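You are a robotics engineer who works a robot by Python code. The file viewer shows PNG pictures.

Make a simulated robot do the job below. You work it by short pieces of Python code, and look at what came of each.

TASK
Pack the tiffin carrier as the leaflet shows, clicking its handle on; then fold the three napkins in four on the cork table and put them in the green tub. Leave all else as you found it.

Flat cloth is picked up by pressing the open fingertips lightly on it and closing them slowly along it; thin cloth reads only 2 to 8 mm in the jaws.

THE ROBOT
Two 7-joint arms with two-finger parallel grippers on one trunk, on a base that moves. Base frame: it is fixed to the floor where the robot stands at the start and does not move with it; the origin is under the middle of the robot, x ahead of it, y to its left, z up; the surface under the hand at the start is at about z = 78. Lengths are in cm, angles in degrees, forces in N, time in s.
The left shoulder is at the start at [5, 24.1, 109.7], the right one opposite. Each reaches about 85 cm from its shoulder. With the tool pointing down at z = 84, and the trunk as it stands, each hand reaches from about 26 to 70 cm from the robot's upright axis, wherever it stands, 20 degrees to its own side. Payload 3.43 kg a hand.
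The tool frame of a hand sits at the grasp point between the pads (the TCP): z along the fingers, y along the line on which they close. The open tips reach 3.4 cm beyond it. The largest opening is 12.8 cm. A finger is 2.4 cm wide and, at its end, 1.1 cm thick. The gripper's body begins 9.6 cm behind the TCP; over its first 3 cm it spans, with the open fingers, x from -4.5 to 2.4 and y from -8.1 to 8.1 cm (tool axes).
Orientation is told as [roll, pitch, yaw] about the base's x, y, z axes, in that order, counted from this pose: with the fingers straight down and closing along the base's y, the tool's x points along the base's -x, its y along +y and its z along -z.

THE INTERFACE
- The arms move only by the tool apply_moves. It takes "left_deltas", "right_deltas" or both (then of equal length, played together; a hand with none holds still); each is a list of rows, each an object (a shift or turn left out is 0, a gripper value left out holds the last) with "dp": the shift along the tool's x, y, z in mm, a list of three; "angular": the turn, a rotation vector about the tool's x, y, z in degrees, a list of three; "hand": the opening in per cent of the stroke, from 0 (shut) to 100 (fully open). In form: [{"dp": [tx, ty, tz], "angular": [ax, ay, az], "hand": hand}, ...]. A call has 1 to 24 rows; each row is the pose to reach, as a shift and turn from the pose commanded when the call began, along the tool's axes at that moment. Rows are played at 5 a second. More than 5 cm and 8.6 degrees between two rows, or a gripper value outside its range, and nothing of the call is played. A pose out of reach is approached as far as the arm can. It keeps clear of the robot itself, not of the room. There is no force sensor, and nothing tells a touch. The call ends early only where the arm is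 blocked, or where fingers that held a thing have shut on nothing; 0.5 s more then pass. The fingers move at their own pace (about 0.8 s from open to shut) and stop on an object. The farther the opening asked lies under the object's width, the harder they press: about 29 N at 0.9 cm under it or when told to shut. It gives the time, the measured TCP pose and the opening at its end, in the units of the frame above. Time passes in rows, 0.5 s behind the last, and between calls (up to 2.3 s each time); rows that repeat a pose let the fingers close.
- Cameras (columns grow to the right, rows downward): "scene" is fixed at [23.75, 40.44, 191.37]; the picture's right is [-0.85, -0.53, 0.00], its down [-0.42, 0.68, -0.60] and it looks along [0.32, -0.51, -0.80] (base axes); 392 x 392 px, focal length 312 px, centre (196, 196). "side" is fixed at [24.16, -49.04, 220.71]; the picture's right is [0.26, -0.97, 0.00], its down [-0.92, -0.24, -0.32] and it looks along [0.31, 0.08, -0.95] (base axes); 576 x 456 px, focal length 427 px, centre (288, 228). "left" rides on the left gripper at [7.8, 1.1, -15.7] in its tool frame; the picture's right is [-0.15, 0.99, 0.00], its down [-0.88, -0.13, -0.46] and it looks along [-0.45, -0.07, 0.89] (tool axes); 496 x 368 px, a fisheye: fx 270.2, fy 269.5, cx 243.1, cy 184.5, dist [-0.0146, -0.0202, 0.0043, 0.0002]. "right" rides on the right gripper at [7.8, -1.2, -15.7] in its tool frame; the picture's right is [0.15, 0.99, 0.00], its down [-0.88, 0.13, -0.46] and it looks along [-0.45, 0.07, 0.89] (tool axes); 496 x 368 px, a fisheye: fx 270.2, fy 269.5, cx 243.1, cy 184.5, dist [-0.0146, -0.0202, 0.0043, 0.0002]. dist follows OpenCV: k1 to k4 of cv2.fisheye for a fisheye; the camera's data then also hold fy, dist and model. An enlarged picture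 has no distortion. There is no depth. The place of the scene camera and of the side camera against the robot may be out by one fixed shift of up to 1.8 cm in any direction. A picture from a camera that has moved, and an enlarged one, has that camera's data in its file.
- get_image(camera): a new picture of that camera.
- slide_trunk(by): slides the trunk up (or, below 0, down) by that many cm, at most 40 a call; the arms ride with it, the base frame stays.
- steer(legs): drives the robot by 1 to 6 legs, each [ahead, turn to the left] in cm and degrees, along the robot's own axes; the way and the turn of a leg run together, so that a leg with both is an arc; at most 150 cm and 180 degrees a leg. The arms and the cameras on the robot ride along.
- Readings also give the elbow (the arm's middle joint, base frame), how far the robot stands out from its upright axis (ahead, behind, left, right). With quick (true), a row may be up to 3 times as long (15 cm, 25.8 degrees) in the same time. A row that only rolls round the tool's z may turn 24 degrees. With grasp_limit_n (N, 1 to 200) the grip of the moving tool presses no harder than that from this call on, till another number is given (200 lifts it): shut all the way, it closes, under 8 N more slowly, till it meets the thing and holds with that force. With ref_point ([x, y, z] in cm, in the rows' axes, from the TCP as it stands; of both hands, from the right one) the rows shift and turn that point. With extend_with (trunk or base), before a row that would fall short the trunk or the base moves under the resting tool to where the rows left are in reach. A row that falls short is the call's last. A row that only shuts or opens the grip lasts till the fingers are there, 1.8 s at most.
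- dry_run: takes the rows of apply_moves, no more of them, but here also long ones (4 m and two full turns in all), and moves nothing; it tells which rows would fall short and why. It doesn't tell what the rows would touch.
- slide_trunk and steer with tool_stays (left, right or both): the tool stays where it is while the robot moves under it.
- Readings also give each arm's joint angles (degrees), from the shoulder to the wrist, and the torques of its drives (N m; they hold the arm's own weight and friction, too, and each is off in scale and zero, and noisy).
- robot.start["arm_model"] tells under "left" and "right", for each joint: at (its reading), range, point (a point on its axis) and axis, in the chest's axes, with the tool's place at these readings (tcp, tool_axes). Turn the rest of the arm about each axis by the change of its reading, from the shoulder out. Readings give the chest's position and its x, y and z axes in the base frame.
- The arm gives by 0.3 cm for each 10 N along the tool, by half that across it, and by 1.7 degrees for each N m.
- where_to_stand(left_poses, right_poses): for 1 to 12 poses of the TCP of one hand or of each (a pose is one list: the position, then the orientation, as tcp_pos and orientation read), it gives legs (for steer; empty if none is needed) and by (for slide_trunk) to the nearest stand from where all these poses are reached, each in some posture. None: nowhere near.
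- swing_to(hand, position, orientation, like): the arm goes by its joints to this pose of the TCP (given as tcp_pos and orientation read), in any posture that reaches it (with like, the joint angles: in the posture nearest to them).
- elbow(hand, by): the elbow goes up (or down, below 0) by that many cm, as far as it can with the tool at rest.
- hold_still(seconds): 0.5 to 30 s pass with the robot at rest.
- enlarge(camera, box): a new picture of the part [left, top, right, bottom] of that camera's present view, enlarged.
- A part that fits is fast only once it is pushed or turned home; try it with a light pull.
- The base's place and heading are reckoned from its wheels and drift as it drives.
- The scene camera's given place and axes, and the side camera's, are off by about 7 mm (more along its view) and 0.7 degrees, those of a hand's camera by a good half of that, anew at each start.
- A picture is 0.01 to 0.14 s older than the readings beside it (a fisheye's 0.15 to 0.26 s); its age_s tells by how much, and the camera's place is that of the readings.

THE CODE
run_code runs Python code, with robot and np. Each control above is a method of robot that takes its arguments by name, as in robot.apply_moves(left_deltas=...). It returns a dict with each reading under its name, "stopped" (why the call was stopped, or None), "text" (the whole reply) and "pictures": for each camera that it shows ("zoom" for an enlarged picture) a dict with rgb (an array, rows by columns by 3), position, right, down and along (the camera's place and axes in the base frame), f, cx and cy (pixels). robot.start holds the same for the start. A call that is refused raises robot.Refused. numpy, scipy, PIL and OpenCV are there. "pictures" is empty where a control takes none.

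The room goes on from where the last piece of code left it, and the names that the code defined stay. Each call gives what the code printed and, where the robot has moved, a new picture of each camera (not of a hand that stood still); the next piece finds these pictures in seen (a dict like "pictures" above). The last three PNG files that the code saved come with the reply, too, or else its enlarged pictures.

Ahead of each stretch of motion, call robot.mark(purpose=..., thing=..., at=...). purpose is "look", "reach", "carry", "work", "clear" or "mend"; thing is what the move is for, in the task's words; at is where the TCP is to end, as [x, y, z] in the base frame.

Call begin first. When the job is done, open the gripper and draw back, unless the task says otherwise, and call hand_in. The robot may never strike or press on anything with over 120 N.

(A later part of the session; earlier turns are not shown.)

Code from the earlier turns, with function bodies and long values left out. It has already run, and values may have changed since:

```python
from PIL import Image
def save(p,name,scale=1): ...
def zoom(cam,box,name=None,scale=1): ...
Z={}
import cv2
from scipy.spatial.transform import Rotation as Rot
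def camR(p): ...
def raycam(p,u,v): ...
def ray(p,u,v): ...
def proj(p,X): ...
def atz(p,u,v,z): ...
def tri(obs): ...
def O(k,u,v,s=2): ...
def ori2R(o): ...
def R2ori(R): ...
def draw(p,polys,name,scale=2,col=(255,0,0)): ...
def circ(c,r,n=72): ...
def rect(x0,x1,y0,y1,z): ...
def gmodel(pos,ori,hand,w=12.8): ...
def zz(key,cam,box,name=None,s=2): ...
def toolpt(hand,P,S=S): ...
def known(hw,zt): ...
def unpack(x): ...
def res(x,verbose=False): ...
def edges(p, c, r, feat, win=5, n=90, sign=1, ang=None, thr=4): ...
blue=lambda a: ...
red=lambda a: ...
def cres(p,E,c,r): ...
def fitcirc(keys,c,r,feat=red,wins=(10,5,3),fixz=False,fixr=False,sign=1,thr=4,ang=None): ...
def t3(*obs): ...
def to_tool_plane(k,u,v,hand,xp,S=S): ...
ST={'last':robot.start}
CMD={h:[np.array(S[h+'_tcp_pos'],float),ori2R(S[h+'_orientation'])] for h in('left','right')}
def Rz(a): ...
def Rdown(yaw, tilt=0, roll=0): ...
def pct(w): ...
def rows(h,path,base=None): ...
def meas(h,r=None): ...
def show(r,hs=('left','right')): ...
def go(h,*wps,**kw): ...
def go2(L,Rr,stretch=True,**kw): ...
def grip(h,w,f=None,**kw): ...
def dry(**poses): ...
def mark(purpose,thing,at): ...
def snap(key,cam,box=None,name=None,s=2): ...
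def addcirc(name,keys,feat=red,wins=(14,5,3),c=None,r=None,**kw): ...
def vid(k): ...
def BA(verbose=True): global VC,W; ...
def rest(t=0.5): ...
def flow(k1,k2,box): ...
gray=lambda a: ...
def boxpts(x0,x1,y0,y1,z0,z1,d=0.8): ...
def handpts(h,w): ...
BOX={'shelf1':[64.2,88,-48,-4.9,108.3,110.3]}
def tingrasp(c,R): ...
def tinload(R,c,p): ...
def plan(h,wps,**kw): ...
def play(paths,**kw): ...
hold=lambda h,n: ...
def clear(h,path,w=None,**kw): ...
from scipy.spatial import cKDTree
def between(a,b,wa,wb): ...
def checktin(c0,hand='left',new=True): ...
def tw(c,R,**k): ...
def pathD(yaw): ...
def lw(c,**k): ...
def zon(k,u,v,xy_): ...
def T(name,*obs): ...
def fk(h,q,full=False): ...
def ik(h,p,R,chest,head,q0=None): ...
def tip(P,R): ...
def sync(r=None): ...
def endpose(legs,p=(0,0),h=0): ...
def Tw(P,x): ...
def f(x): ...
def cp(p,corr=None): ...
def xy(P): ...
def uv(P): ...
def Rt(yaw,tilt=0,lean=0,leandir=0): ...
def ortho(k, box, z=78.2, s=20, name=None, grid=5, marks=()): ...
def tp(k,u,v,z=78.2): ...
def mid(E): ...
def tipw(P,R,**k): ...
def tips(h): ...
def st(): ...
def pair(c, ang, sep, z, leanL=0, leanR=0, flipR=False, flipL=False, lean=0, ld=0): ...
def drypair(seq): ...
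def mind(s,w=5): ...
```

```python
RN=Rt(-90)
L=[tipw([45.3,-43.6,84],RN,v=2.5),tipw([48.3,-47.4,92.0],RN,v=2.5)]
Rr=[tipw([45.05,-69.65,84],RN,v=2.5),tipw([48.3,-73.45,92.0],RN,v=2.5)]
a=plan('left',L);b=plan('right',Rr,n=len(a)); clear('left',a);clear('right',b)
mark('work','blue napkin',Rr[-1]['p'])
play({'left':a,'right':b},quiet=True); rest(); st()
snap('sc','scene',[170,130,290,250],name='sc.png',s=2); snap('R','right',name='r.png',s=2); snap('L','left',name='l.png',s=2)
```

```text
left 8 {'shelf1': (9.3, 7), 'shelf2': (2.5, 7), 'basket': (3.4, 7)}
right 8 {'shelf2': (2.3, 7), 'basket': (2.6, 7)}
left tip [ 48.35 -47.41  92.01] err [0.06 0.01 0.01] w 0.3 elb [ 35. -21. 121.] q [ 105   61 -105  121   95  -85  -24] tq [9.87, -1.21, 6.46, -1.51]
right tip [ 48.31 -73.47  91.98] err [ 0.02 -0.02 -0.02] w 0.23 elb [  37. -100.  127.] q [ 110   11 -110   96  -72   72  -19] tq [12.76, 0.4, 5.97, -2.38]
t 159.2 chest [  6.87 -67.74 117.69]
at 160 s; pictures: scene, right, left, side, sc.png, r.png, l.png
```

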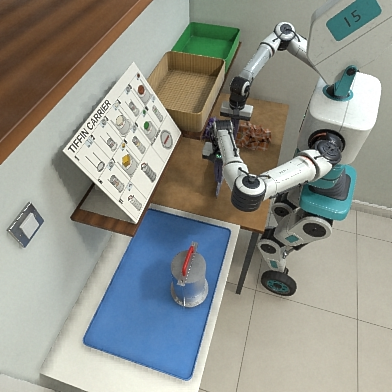

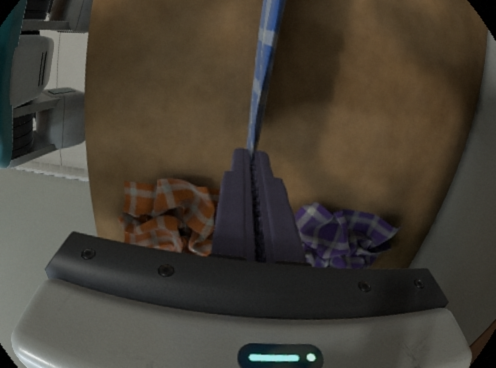

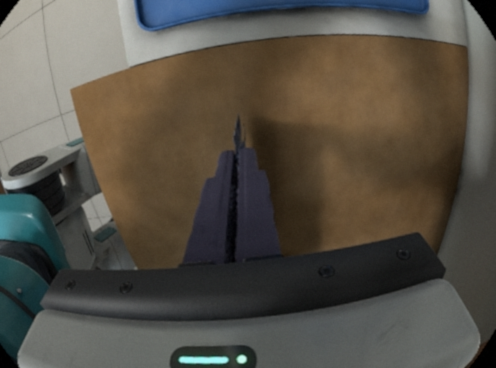

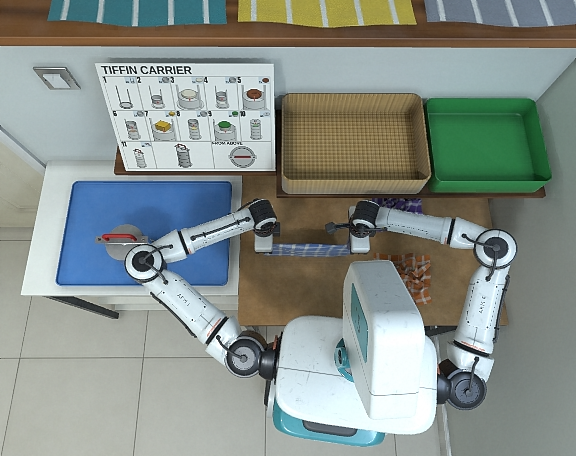

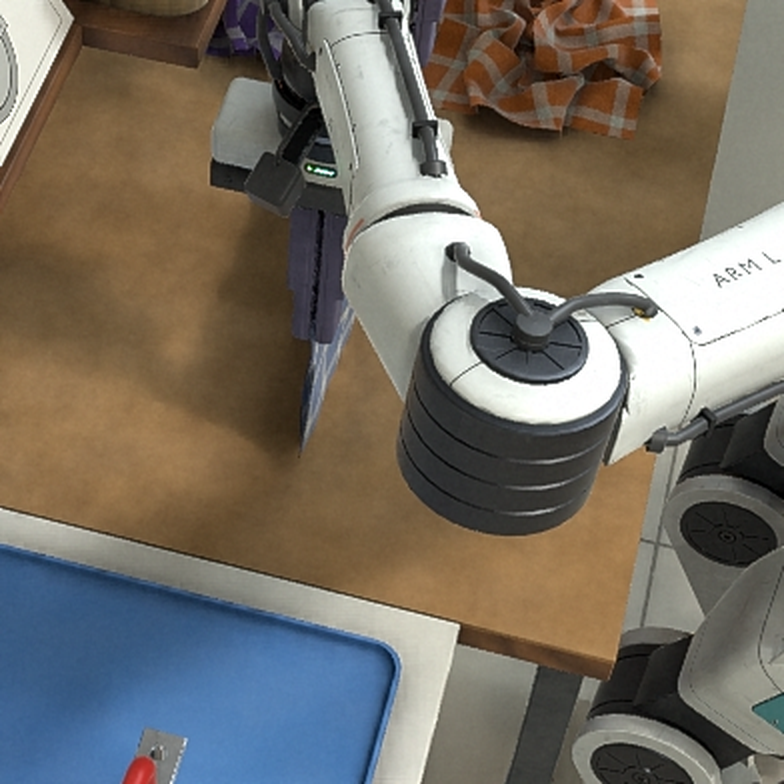

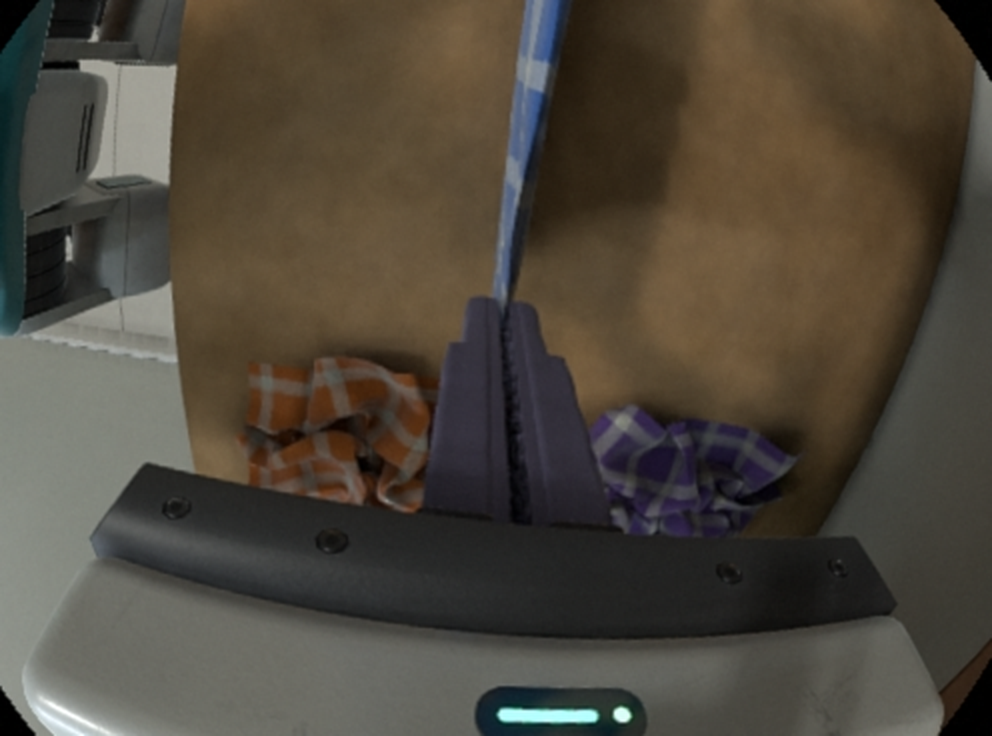

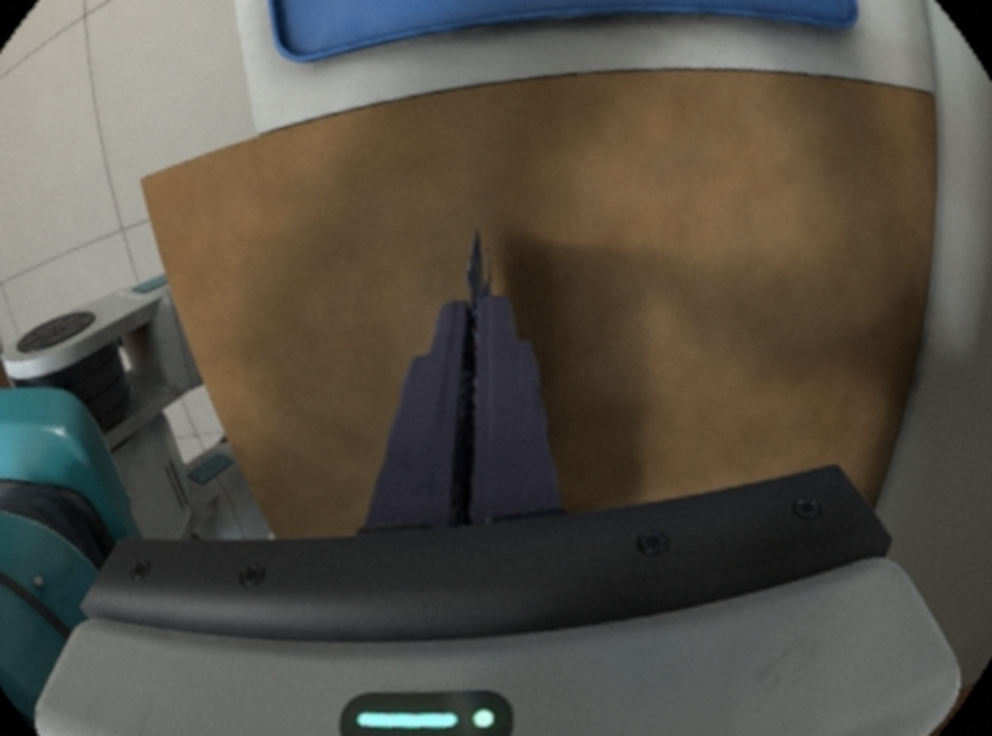

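```python
snap('sd','side',[255,205,375,290],name='sd.png',s=2)
print(Z['sd']['rgb'].shape)
print(uv(t3(('sc',301,456),('L',477,229))))
# rectify on the vertical plane u=48.3
def vplane(k,u,v0,v1,z0,z1,s=25,name=None):
    Zz,V=np.meshgrid(np.arange(z1,z0,-1/s),np.arange(v1,v0,-1/s),indexing='ij')
    q=proj(cp(Z[k]),xy(np.c_[np.full(V.size,u),V.ravel(),Zz.ravel()])).astype('f')-0.5
    im=cv2.remap(Z[k]['rgb'],q[:,0].reshape(V.shape),q[:,1].reshape(V.shape),cv2.INTER_CUBIC)
    for z in range(int(z0)+1,int(z1),2): cv2.putText(im,'%d'%z,(2,int((z1-z)*s)),0,0.45,(255,255,0),1)
    if name: Image.fromarray(im).save(name)
vplane('sd',48.3,-78,-43,74,99,name='v.png')
```

```text
(456, 576, 3)
Traceback (most recent call last):
  File "code92", line 3, in <module>
    print(uv(t3(('sc',301,456),('L',477,229))))
          ~~^^^^^^^^^^^^^^^^^^^^^^^^^^^^^^^^^^
  File "code84", line 11, in uv
    P=np.array(P,float); return ((P-C0-np.r_[ODO[:2],0])@Rz(ODO[3])+C0)@UV.T
ValueError: setting an array element with a sequence. The requested array has an inhomogeneous shape after 1 dimensions. The detected shape was (2,) + inhomogeneous part.
at 160 s; pictures: sd.png
```

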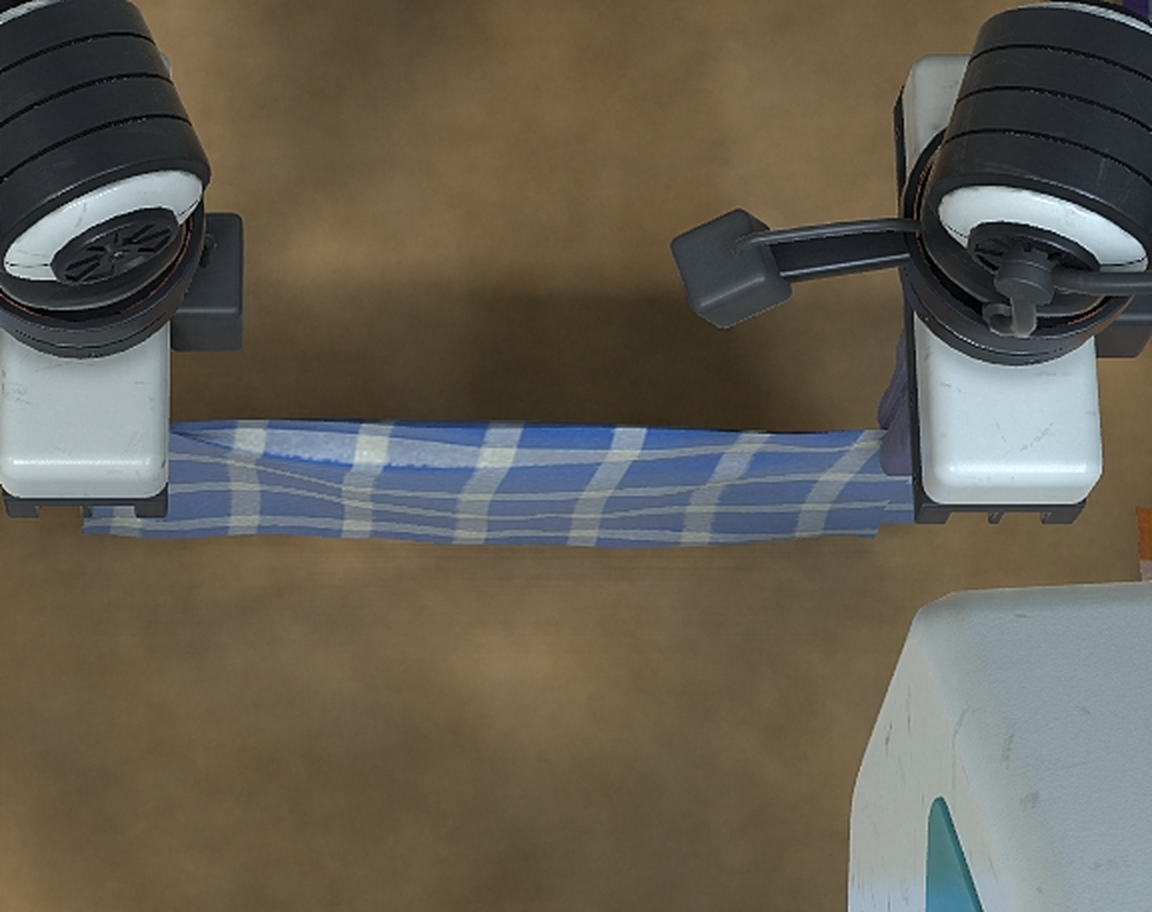

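```python
o=t3(('sc',301,456),('L',477,229),('sd',84,532)); print(o, uv(o[0]))
def vplane(k,u,v0,v1,z0,z1,s=25,name=None):
    Zz,V=np.meshgrid(np.arange(z1,z0,-1/s),np.arange(v1,v0,-1/s),indexing='ij')
    q=proj(cp(Z[k]),xy(np.c_[np.full(V.size,u),V.ravel(),Zz.ravel()])).astype('f')-0.5
    im=cv2.remap(Z[k]['rgb'],q[:,0].reshape(V.shape),q[:,1].reshape(V.shape),cv2.INTER_CUBIC)
    for z in range(int(z0)+1,int(z1),2): cv2.putText(im,'%d'%z,(2,int((z1-z)*s)),0,0.45,(255,255,0),1)
    if name: Image.fromarray(im).save(name)
vplane('sd',48.3,-78,-43,74,99,name='v.png')
```

```text
(array([ 57.72, -31.88,  80.32]), array([0.09, 0.09, 0.03])) [ 48.32 -46.05  80.32]
at 160 s; pictures: v.png
```

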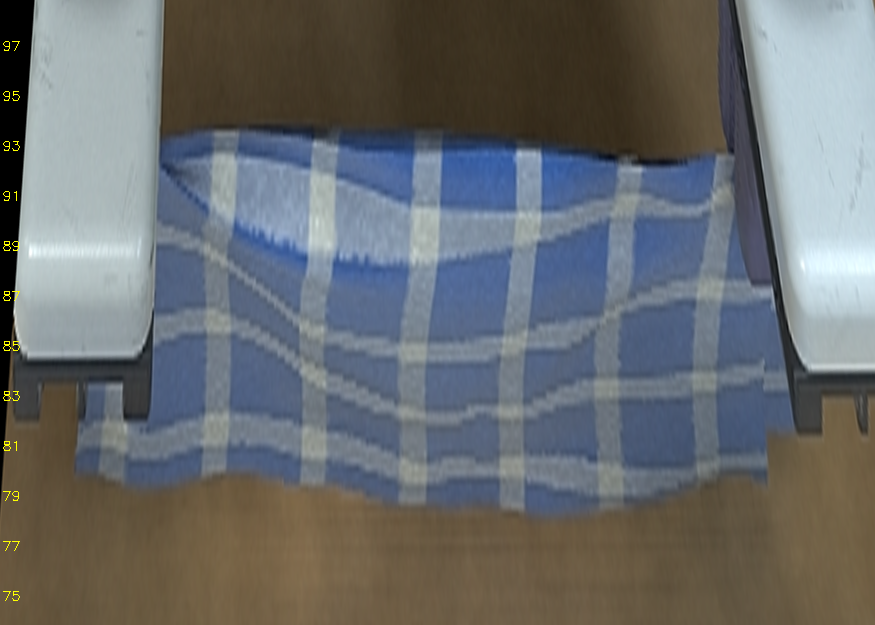

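```python
def lay(vs):
    return [tipw([46.3,vs[0],89.4],RN,v=2.2),tipw([40.3,vs[1],84.0],RN,v=2.2),tipw([34.6,vs[2],79.3],RN,v=2.2)]
L=lay([-48.6,-48.6,-48.6]); Rr=lay([-74.65]*3)
dry(left=[(w['p'],w['R']) for w in L],right=[(w['p'],w['R']) for w in Rr])
# next: one-hand pinch of the strip's middle
for yaw in(0,-180):
    R=Rt(yaw); dry(right=[(tipw([34.6,-74.65,82],RN)['p'],RN),(tipw([37,-68,85],Rt((yaw-90)/2))['p'],Rt((yaw-90)/2)),(tipw([39.3,-61.6,78],R)['p'],R),(tipw([39.3,-61.6,92],R)['p'],R),(tipw([39.3,-76,79],Rt(yaw,0,20,90))['p'],Rt(yaw,0,20,90))])
```

```text
every row is in reach
every row is in reach
every row is in reach
at 160 s; pictures: scene, side
```

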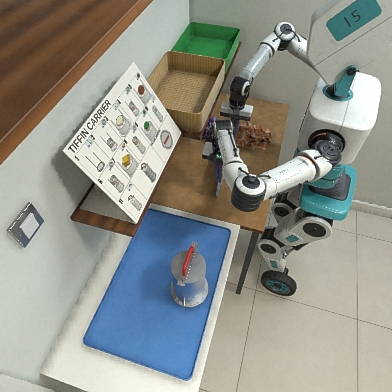

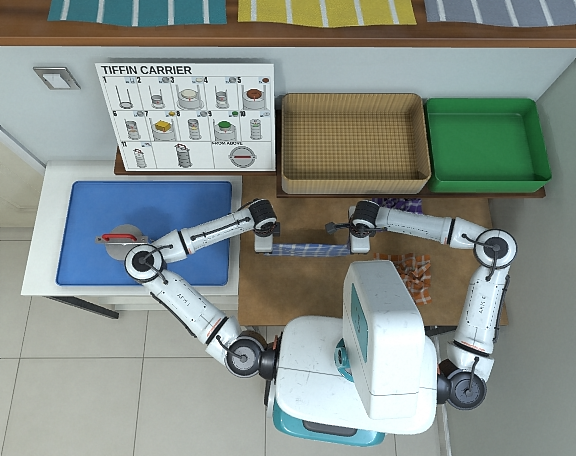

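```python
a=plan('left',L);b=plan('right',Rr,n=len(a));a=plan('left',L,n=len(b))
mark('work','blue napkin',Rr[-1]['p'])
play({'left':a,'right':b},quiet=True); rest(); st()
snap('sd','side',[245,235,385,346],s=2); ortho('sd',(26,54,-82,-42),s=24,name='o.png')
snap('R','right',name='r.png',s=2); snap('sc','scene',[180,130,290,240],name='sc.png',s=2)
```

```text
left tip [ 34.62 -48.58  79.31] err [0.02 0.03 0.01] w 0.3 elb [ 34. -20. 116.] q [  87   62 -119  143   63  -73    2] tq [7.58, 0.57, 4.57, 1.21]
right tip [ 34.63 -74.63  79.27] err [ 0.02  0.02 -0.03] w 0.23 elb [  38. -100.  123.] q [ 101    9 -124  121  -97   57   13] tq [10.83, -0.49, 5.13, -0.24]
t 163.5 chest [  6.86 -67.75 117.7 ]
at 163 s; pictures: scene, right, left, side, o.png, r.png, sc.png
```

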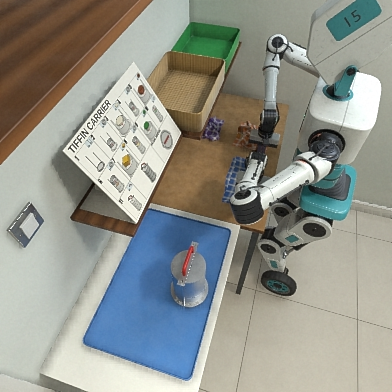

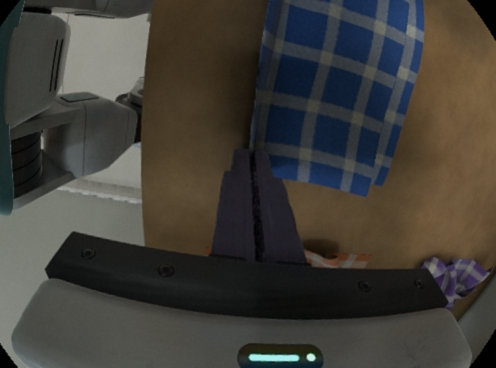

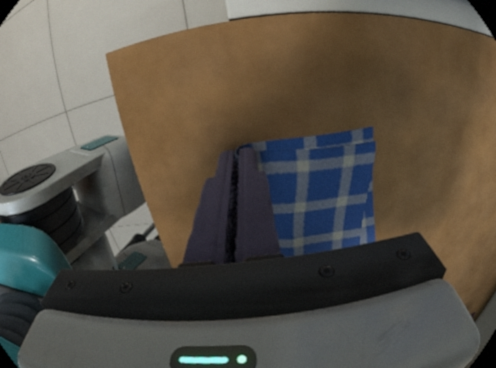

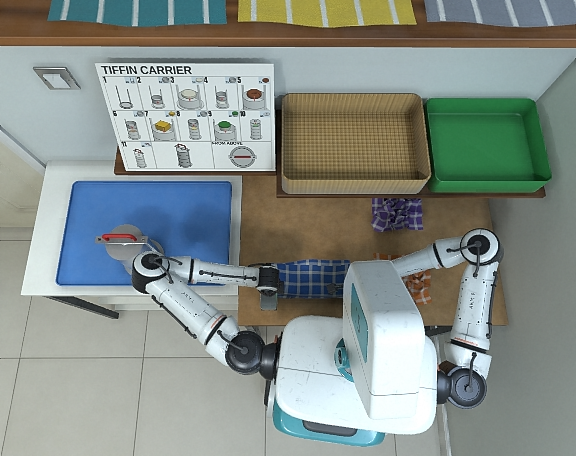

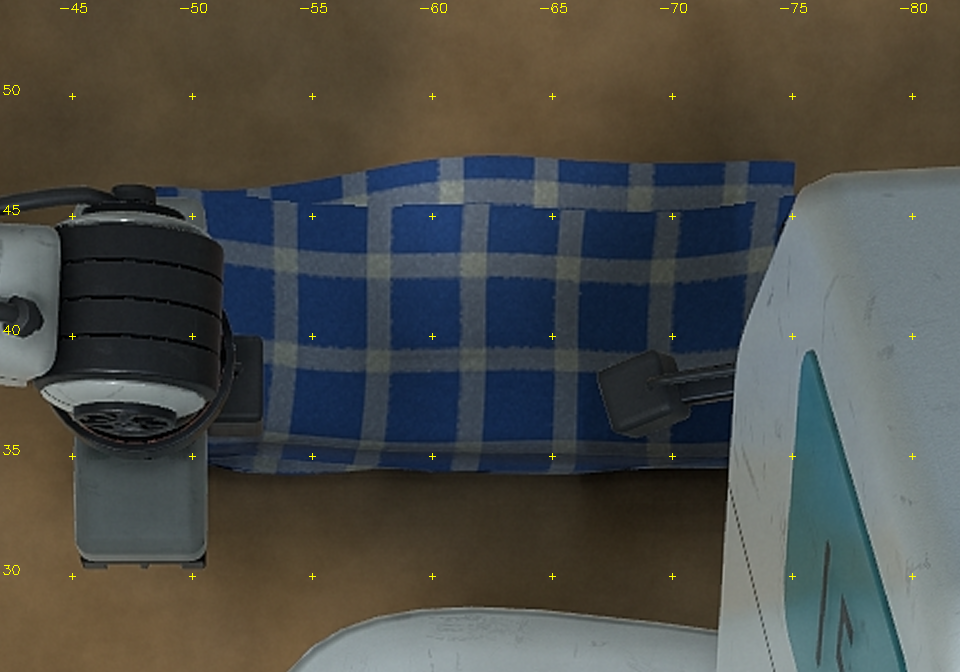

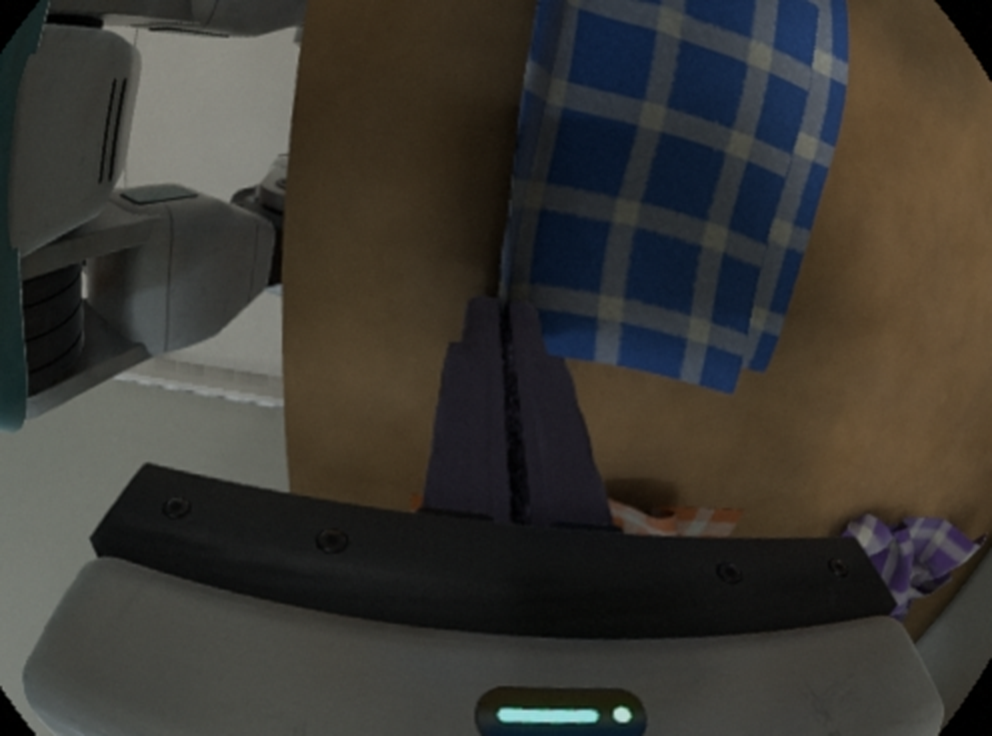

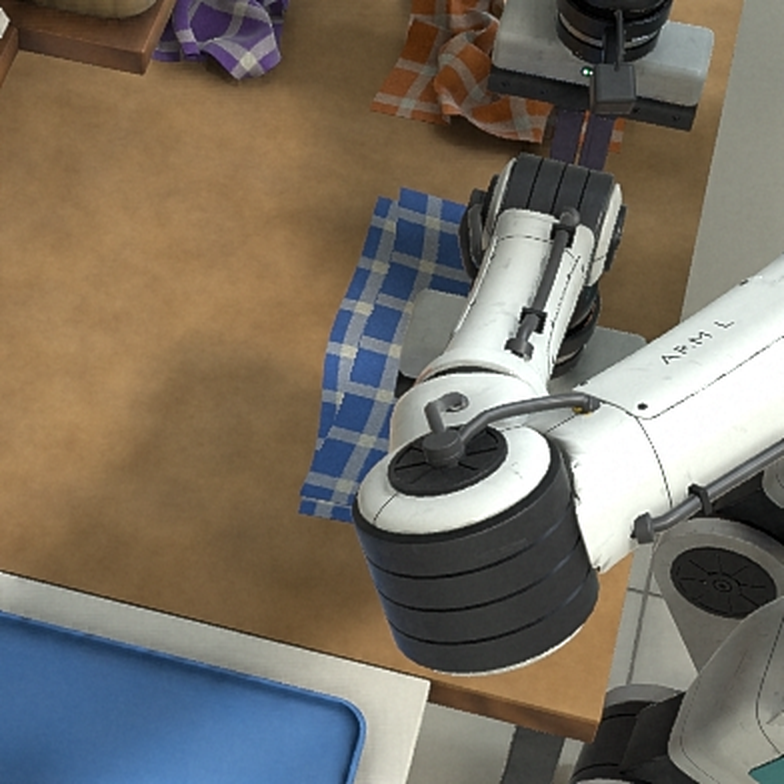

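```python
R0_=Rt(0)
def relpath(h,d=(-1.8,0),w=3.6):
    p,R=CMD[h]; P=uv(p+3.4*R[:,2]); out=[]
    for f,dz in((0.3,0),(0.7,0),(1.0,0.3)):
        out.append((tipw([P[0]+f*d[0],P[1]+f*d[1],P[2]+dz],R)['p'],R,pct(w)))
    return out
a0=relpath('left'); b0=relpath('right')
Lw=[tipw([33.6,-48.0,84],RN,v=3),tipw([38,-38,90],RN,w=5)]
Rw=[tipw([33.6,-74.0,84],RN,v=3),tipw([37.5,-68,85],Rt(-45),a=18),tipw([39.5,-61.8,82.5],R0_,w=5,a=18,v=3)]
a=a0+plan('left',Lw,start=a0[-1],ease=(0.3,2)); b=b0+plan('right',Rw,start=b0[-1],ease=(0.3,2))
print(len(a),len(b)); between(a,b,5,5); clear('left',a); clear('right',b)
def maxstep(h,path):
    P=[CMD[h]+[0]]+list(path)
    o=[]
    for (p,R,_),(q,Q,_) in zip(P[:-1],P[1:]):
        rv=Rot.from_matrix(R.T@Q).as_rotvec(degrees=True); o.append((np.linalg.norm(q-p),np.linalg.norm(rv),np.linalg.norm(rv[:2])))
    print(h,'max step cm/deg/offaxis',np.max(o,0).round(1))
maxstep('left',a); maxstep('right',b)
N=max(len(a),len(b)); 
def dryp(**paths):
    N=max(len(v) for v in paths.values())
    idx=np.unique(np.linspace(0,N-1,min(N,24)).round().astype(int))
    return dry(**{h:[(v+[v[-1]]*N)[i][:2] for i in idx] for h,v in paths.items()})
dryp(left=a,right=b);
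```

```text
9 11
hands [11. 11. 11. 11. 11. 13. 16. 16. 15. 14. 13.]
left 9 {}
right 11 {'shelf2': (11.9, 10)}
left max step cm/deg/offaxis [4. 0. 0.]
right max step cm/deg/offaxis [ 2.7 17.1  0. ]
left hand would fall short: row 2, 3, 4, 5, 6, 7, 8 (row 2: joint 4 at its end (1 is at the shoulder); short by 0.8 cm and 0.0 degrees; another posture of the arm reaches the last pose; with extend_with the robot looks for a place from which the rows are in reach)
at 163 s; pictures: scene, side
```

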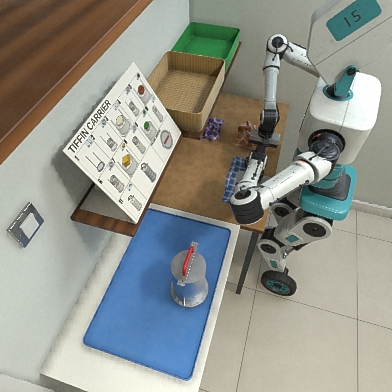

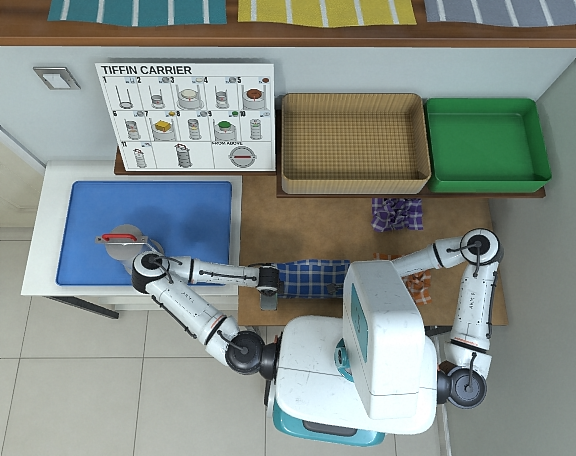

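```python
a0=[]
for f,dz in((0.3,0),(0.7,0),(1.0,0.3)):
    R=Rt(-90,0,5*f,180); a0.append((tipw([34.6-1.8*f,-48.6,79.3+dz],R)['p'],R,pct(3.6)))
Lw=[tipw([33.8,-48.2,84],Rt(-90,0,6,180),v=3),tipw([42,-42,88],RN,w=5)]
a=a0+plan('left',Lw,start=a0[-1],ease=(0.3,2))
between(a,b,5,5); maxstep('left',a)
r=dryp(left=a,right=b)
if 'every row' in r['text']:
    mark('clear','blue napkin',b[2][0])
    N=max(len(a),len(b))
    play({'left':a,'right':b},quiet=True,grasp_limit_n=30); rest(); st()
    snap('sd','side',[245,235,385,346],s=2); ortho('sd',(26,54,-82,-42),s=24,name='o.png')
    snap('R','right',name='r.png',s=2); ortho('R',(26,54,-82,-42),s=24,name='o2.png')
```

```text
hands [11. 11. 11. 11. 11. 12. 14. 13. 11.  9.  9.]
left max step cm/deg/offaxis [3.6 2.  2. ]
every row is in reach
Traceback (most recent call last):
  File "code97", line 11, in <module>
    play({'left':a,'right':b},quiet=True,grasp_limit_n=30); rest(); st()
    ~~~~^^^^^^^^^^^^^^^^^^^^^^^^^^^^^^^^^^^^^^^^^^^^^^^^^^
  File "code38", line 15, in play
    return _play(res,**kw)
  File "code15", line 42, in play
    r=robot.apply_moves(**{h+'_deltas':rows(h,v[a:b]) for h,v in paths.items()},**kw)
Refused: row 6 steps farther than a row can; nothing moved
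at 163 s; pictures: scene, side
```

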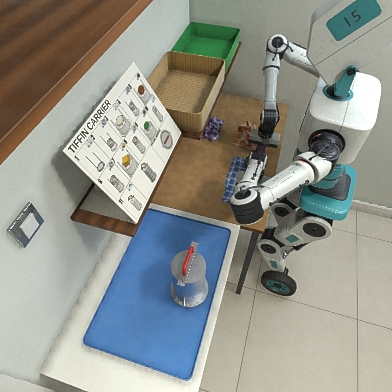

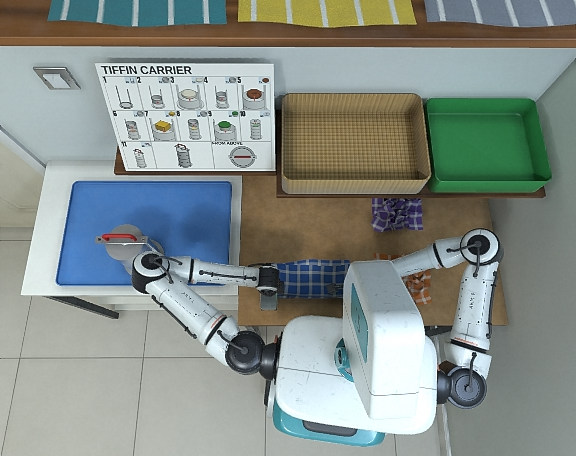

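```python
Rw=[tipw([33.6,-74.0,84],Rt(-86),v=3),tipw([37.5,-68,85],Rt(-45)),tipw([39.5,-61.8,82.5],R0_,w=5,v=3)]
b=b0+plan('right',Rw,start=b0[-1],ease=(0.3,2))
between(a,b,5,5); maxstep('right',b)
r=dryp(left=a,right=b)
if 'every row' in r['text']:
    mark('clear','blue napkin',b[-1][0])
    play({'left':a,'right':b},quiet=True,grasp_limit_n=30); rest(); st()
    snap('sd','side',[245,235,385,346],s=2); ortho('sd',(26,54,-82,-42),s=24,name='o.png')
    snap('R','right',name='r.png',s=2); ortho('R',(26,54,-82,-42),s=24,name='o2.png')
```

```text
hands [11. 11. 11. 11. 11. 13. 15. 17. 16. 15. 14. 13. 12. 11. 10.  9.  9.]
right max step cm/deg/offaxis [2.4 7.6 0. ]
every row is in reach
left tip [ 42.02 -41.99  87.98] err [ 0.02  0.01 -0.02] w 4.9 elb [ 27. -16. 119.] q [ 101   78 -108  134   86  -83  -26] tq [6.87, -0.4, 5.82, -0.54]
right tip [ 39.54 -61.84  82.51] err [ 0.05 -0.03  0.01] w 4.94 elb [ 39. -90. 121.] q [  97   -9 -111   95  -84   67  -86] tq [12.66, 0.67, 5.87, -0.72]
t 167.6 chest [  6.87 -67.74 117.76]
at 168 s; pictures: scene, right, left, side, o.png, r.png, o2.png
```

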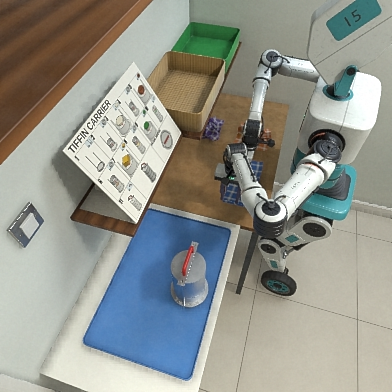

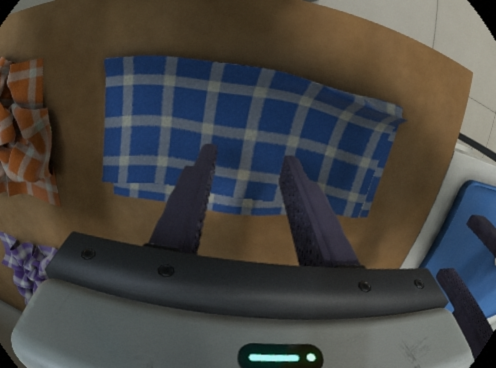

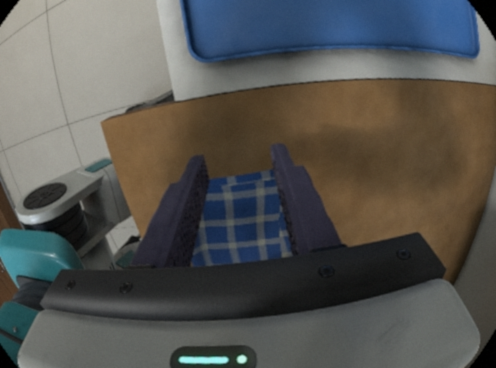

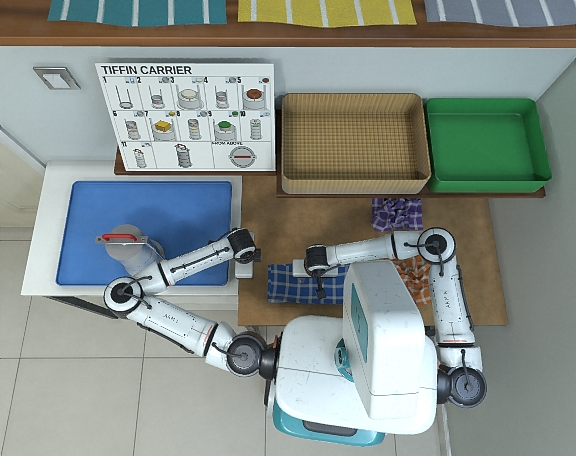

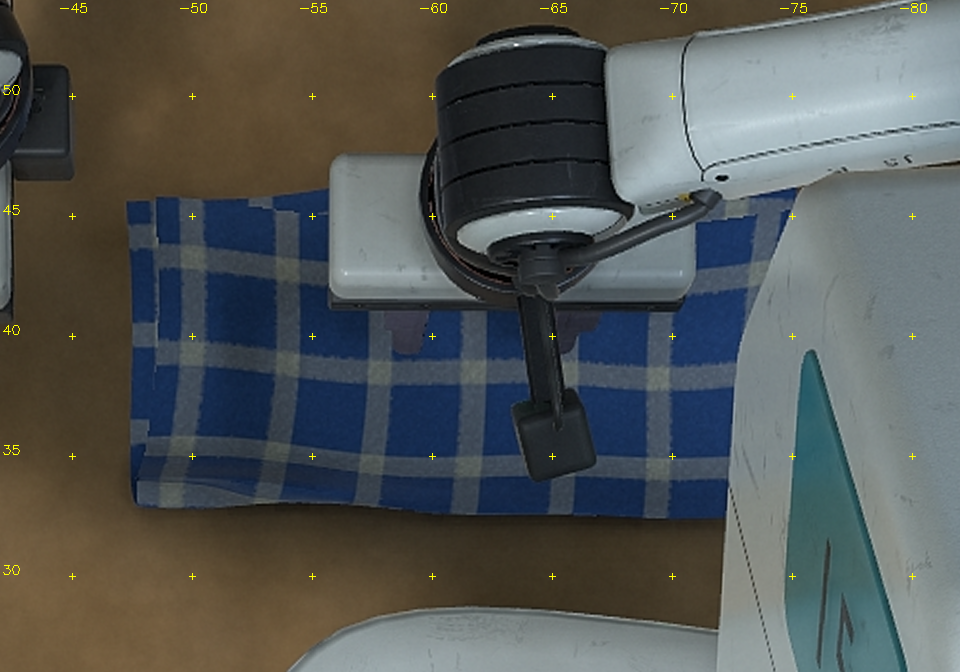

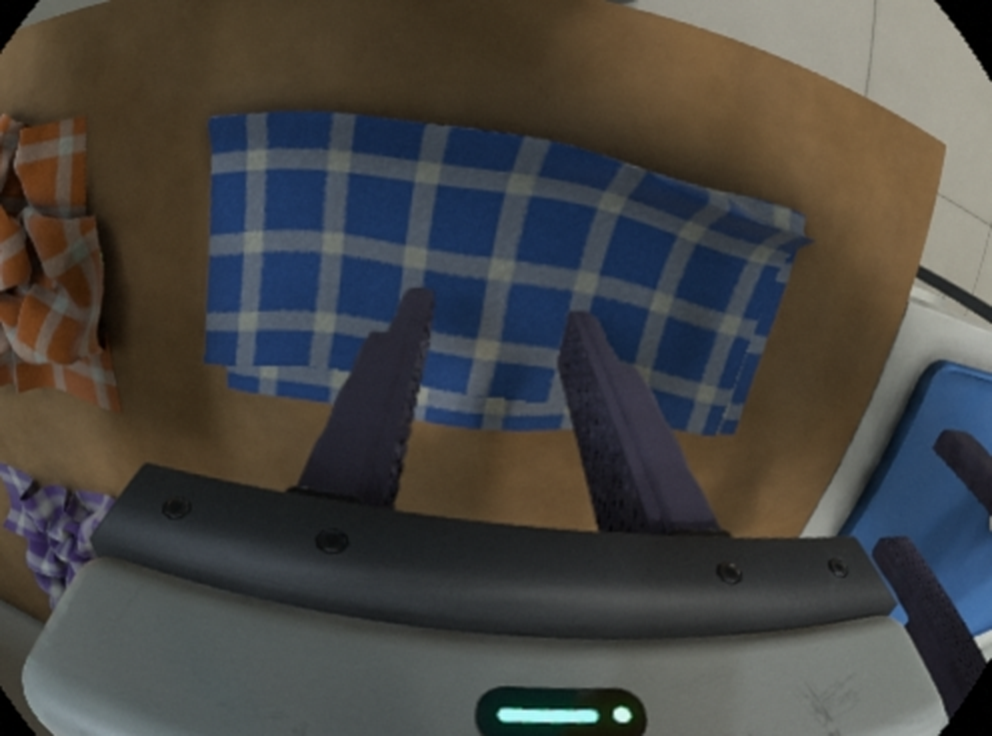

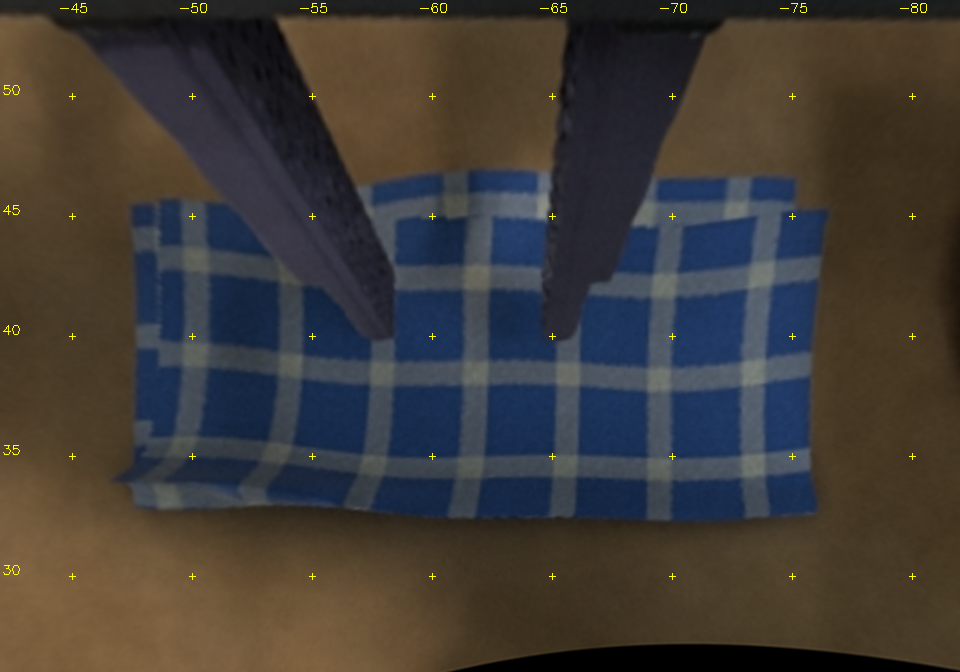

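```python
w=[tipw([39.4,-61.75,79.3],R0_,v=2.0),tipw([39.4,-61.75,78.0],R0_,v=0.8)]
mark('reach','blue napkin',w[-1]['p'])
go('right',*w,quiet=True); st()
```

```text
left tip [ 42.01 -42.    88.01] err [0.   0.   0.01] w 4.9 elb [ 27. -16. 119.] q [ 101   78 -108  134   86  -83  -26] tq [6.2, -1.15, 5.98, -0.81]
right tip [ 39.43 -61.71  78.17] err [0.02 0.05 0.17] w 4.94 elb [ 39. -89. 118.] q [  93  -11 -116   92  -88   64  -85] tq [9.5, -0.5, 4.7, -0.72]
t 168.9 chest [  6.83 -67.76 117.77]
at 169 s; pictures: scene, right, side
```

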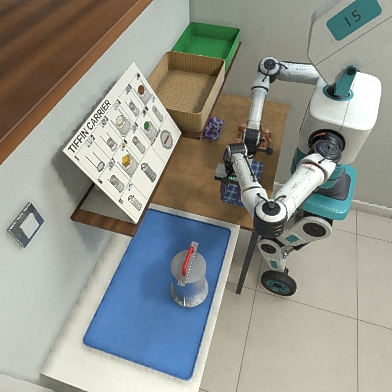

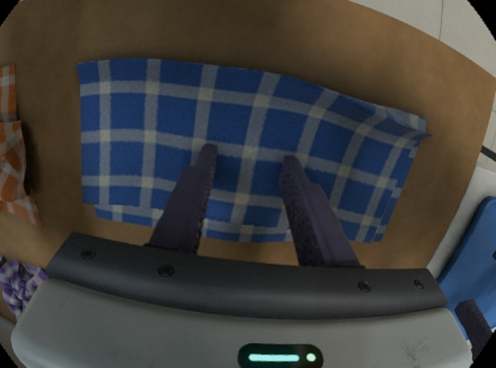

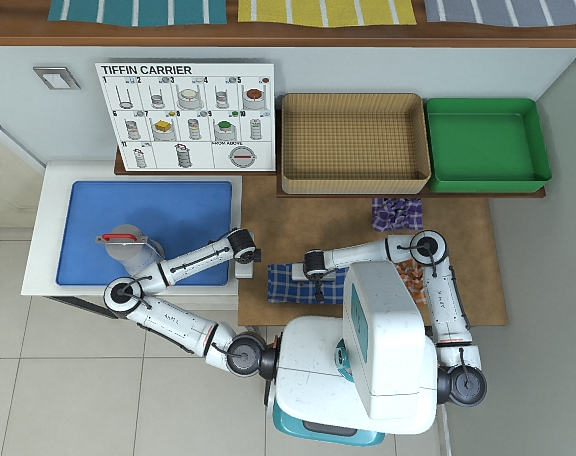

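```python
p=tipw([39.4,-61.75,77.9],R0_)['p']
mark('work','blue napkin',p)
play({'right':[(p,R0_,None),(p,R0_,0)]},quiet=True,grasp_limit_n=7); st(); rest(); st()
snap('R','right',name='r.png',s=2); ortho('R',(26,54,-82,-42),s=24,name='o2.png');
```

```text
left tip [ 42.   -41.99  88.  ] err [-0.01  0.    0.  ] w 4.9 elb [ 27. -16. 119.] q [ 101   78 -108  134   86  -83  -26] tq [6.7, -0.89, 5.63, -0.59]
right tip [ 39.46 -61.69  78.17] err [0.03 0.06 0.27] w 1.03 elb [ 40. -89. 118.] q [  93  -11 -116   92  -88   64  -85] tq [9.84, 0.3, 3.92, -0.85]
t 172.6 chest [  6.82 -67.76 117.76]
left tip [ 42.   -41.99  88.  ] err [-0.01  0.    0.  ] w 4.9 elb [ 27. -16. 119.] q [ 101   78 -108  134   86  -83  -26] tq [6.71, -1.03, 5.92, -0.77]
right tip [ 39.46 -61.69  78.17] err [0.03 0.06 0.27] w 1.03 elb [ 40. -89. 118.] q [  93  -11 -116   92  -88   64  -85] tq [10.02, 0.0, 3.77, -0.65]
t 173.1 chest [  6.82 -67.75 117.76]
at 173 s; pictures: scene, right, side, r.png, o2.png
```

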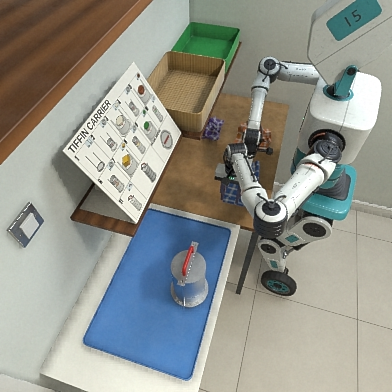

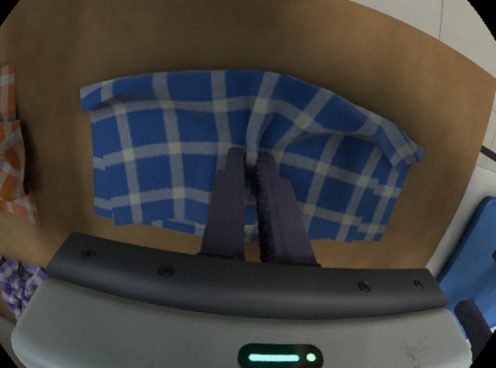

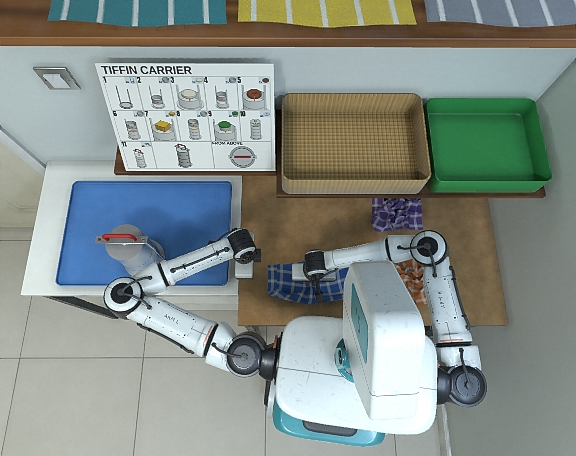

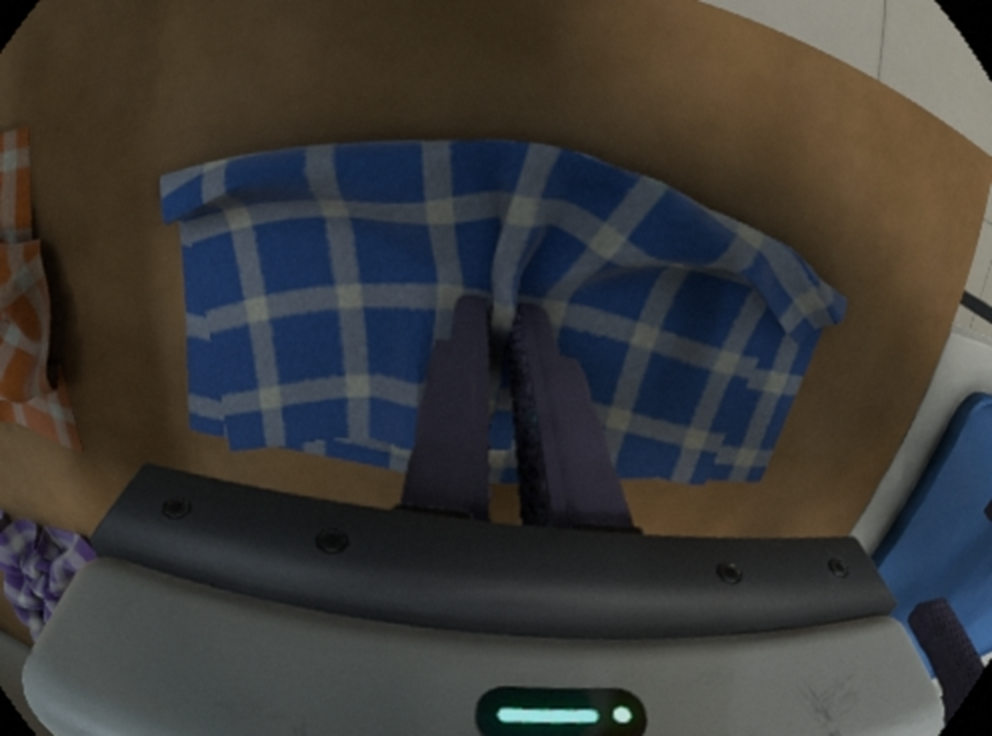

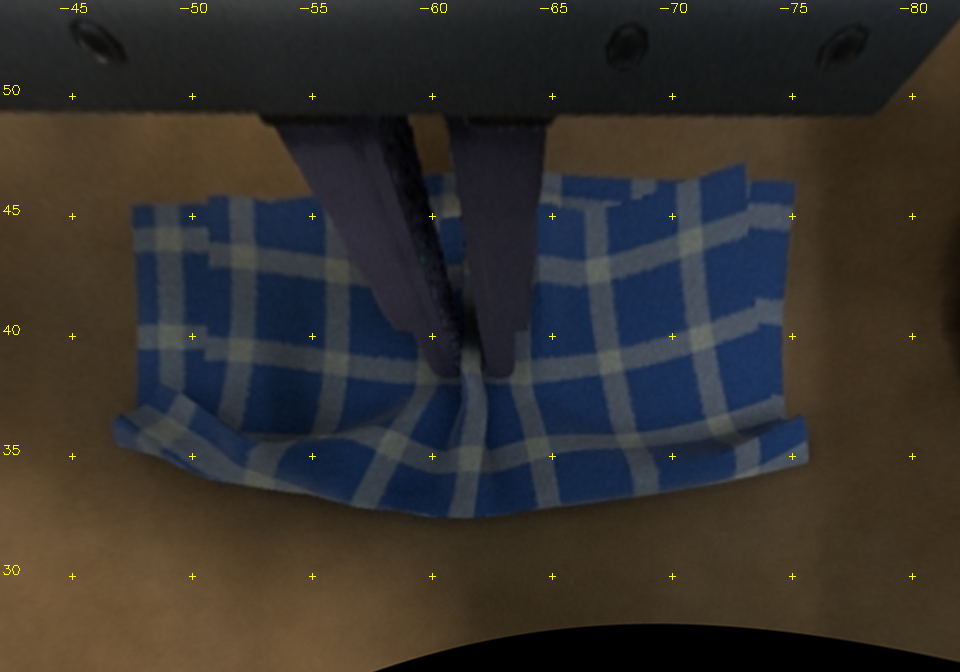

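```python
snap('Rz','right',[190,70,320,200],name='r.png',s=2); snap('sc','scene',[205,145,275,215],name='sc.png',s=2); snap('L','left',name='l.png',s=2)
print(ST['last']['text'])
```

```text
clock: 173.1
left_tcp_pos: [50.56, -29.58, 91.4]
left_orientation: [0.1, 0.0, -75.2]
left_width: 4.9
left_joint angles: [100.9, 77.5, -108.1, 134.5, 86.3, -83.0, -25.7]
left_joint torques: [6.71, -1.03, 5.92, -0.77, -0.02, -0.06, 0.05]
left_elbow: [29.8, -8.2, 118.8]
right_tcp_pos: [53.15, -49.28, 81.57]
right_orientation: [0.2, -0.2, 14.7]
right_width: 1.03
right_joint angles: [92.7, -10.7, -115.6, 92.4, -88.5, 63.6, -85.3]
right_joint torques: [10.02, 0.0, 3.77, -0.65, -0.24, -0.05, -0.04]
right_elbow: [60.2, -75.5, 118.3]
trunk travel left (down, up): [-34.9, 5.2]
robot x, y, heading: [23.13, -63.2, 7.3]
stands out: [41.0, 28.0, 60.0, 30.0]
chest position: [23.17, -63.49, 117.76]
chest axes: [[0.9919, 0.1272, 0.0005], [-0.1272, 0.9919, 0.0001], [-0.0004, -0.0002, 1.0]]
at 173 s; pictures: r.png, sc.png, l.png
```

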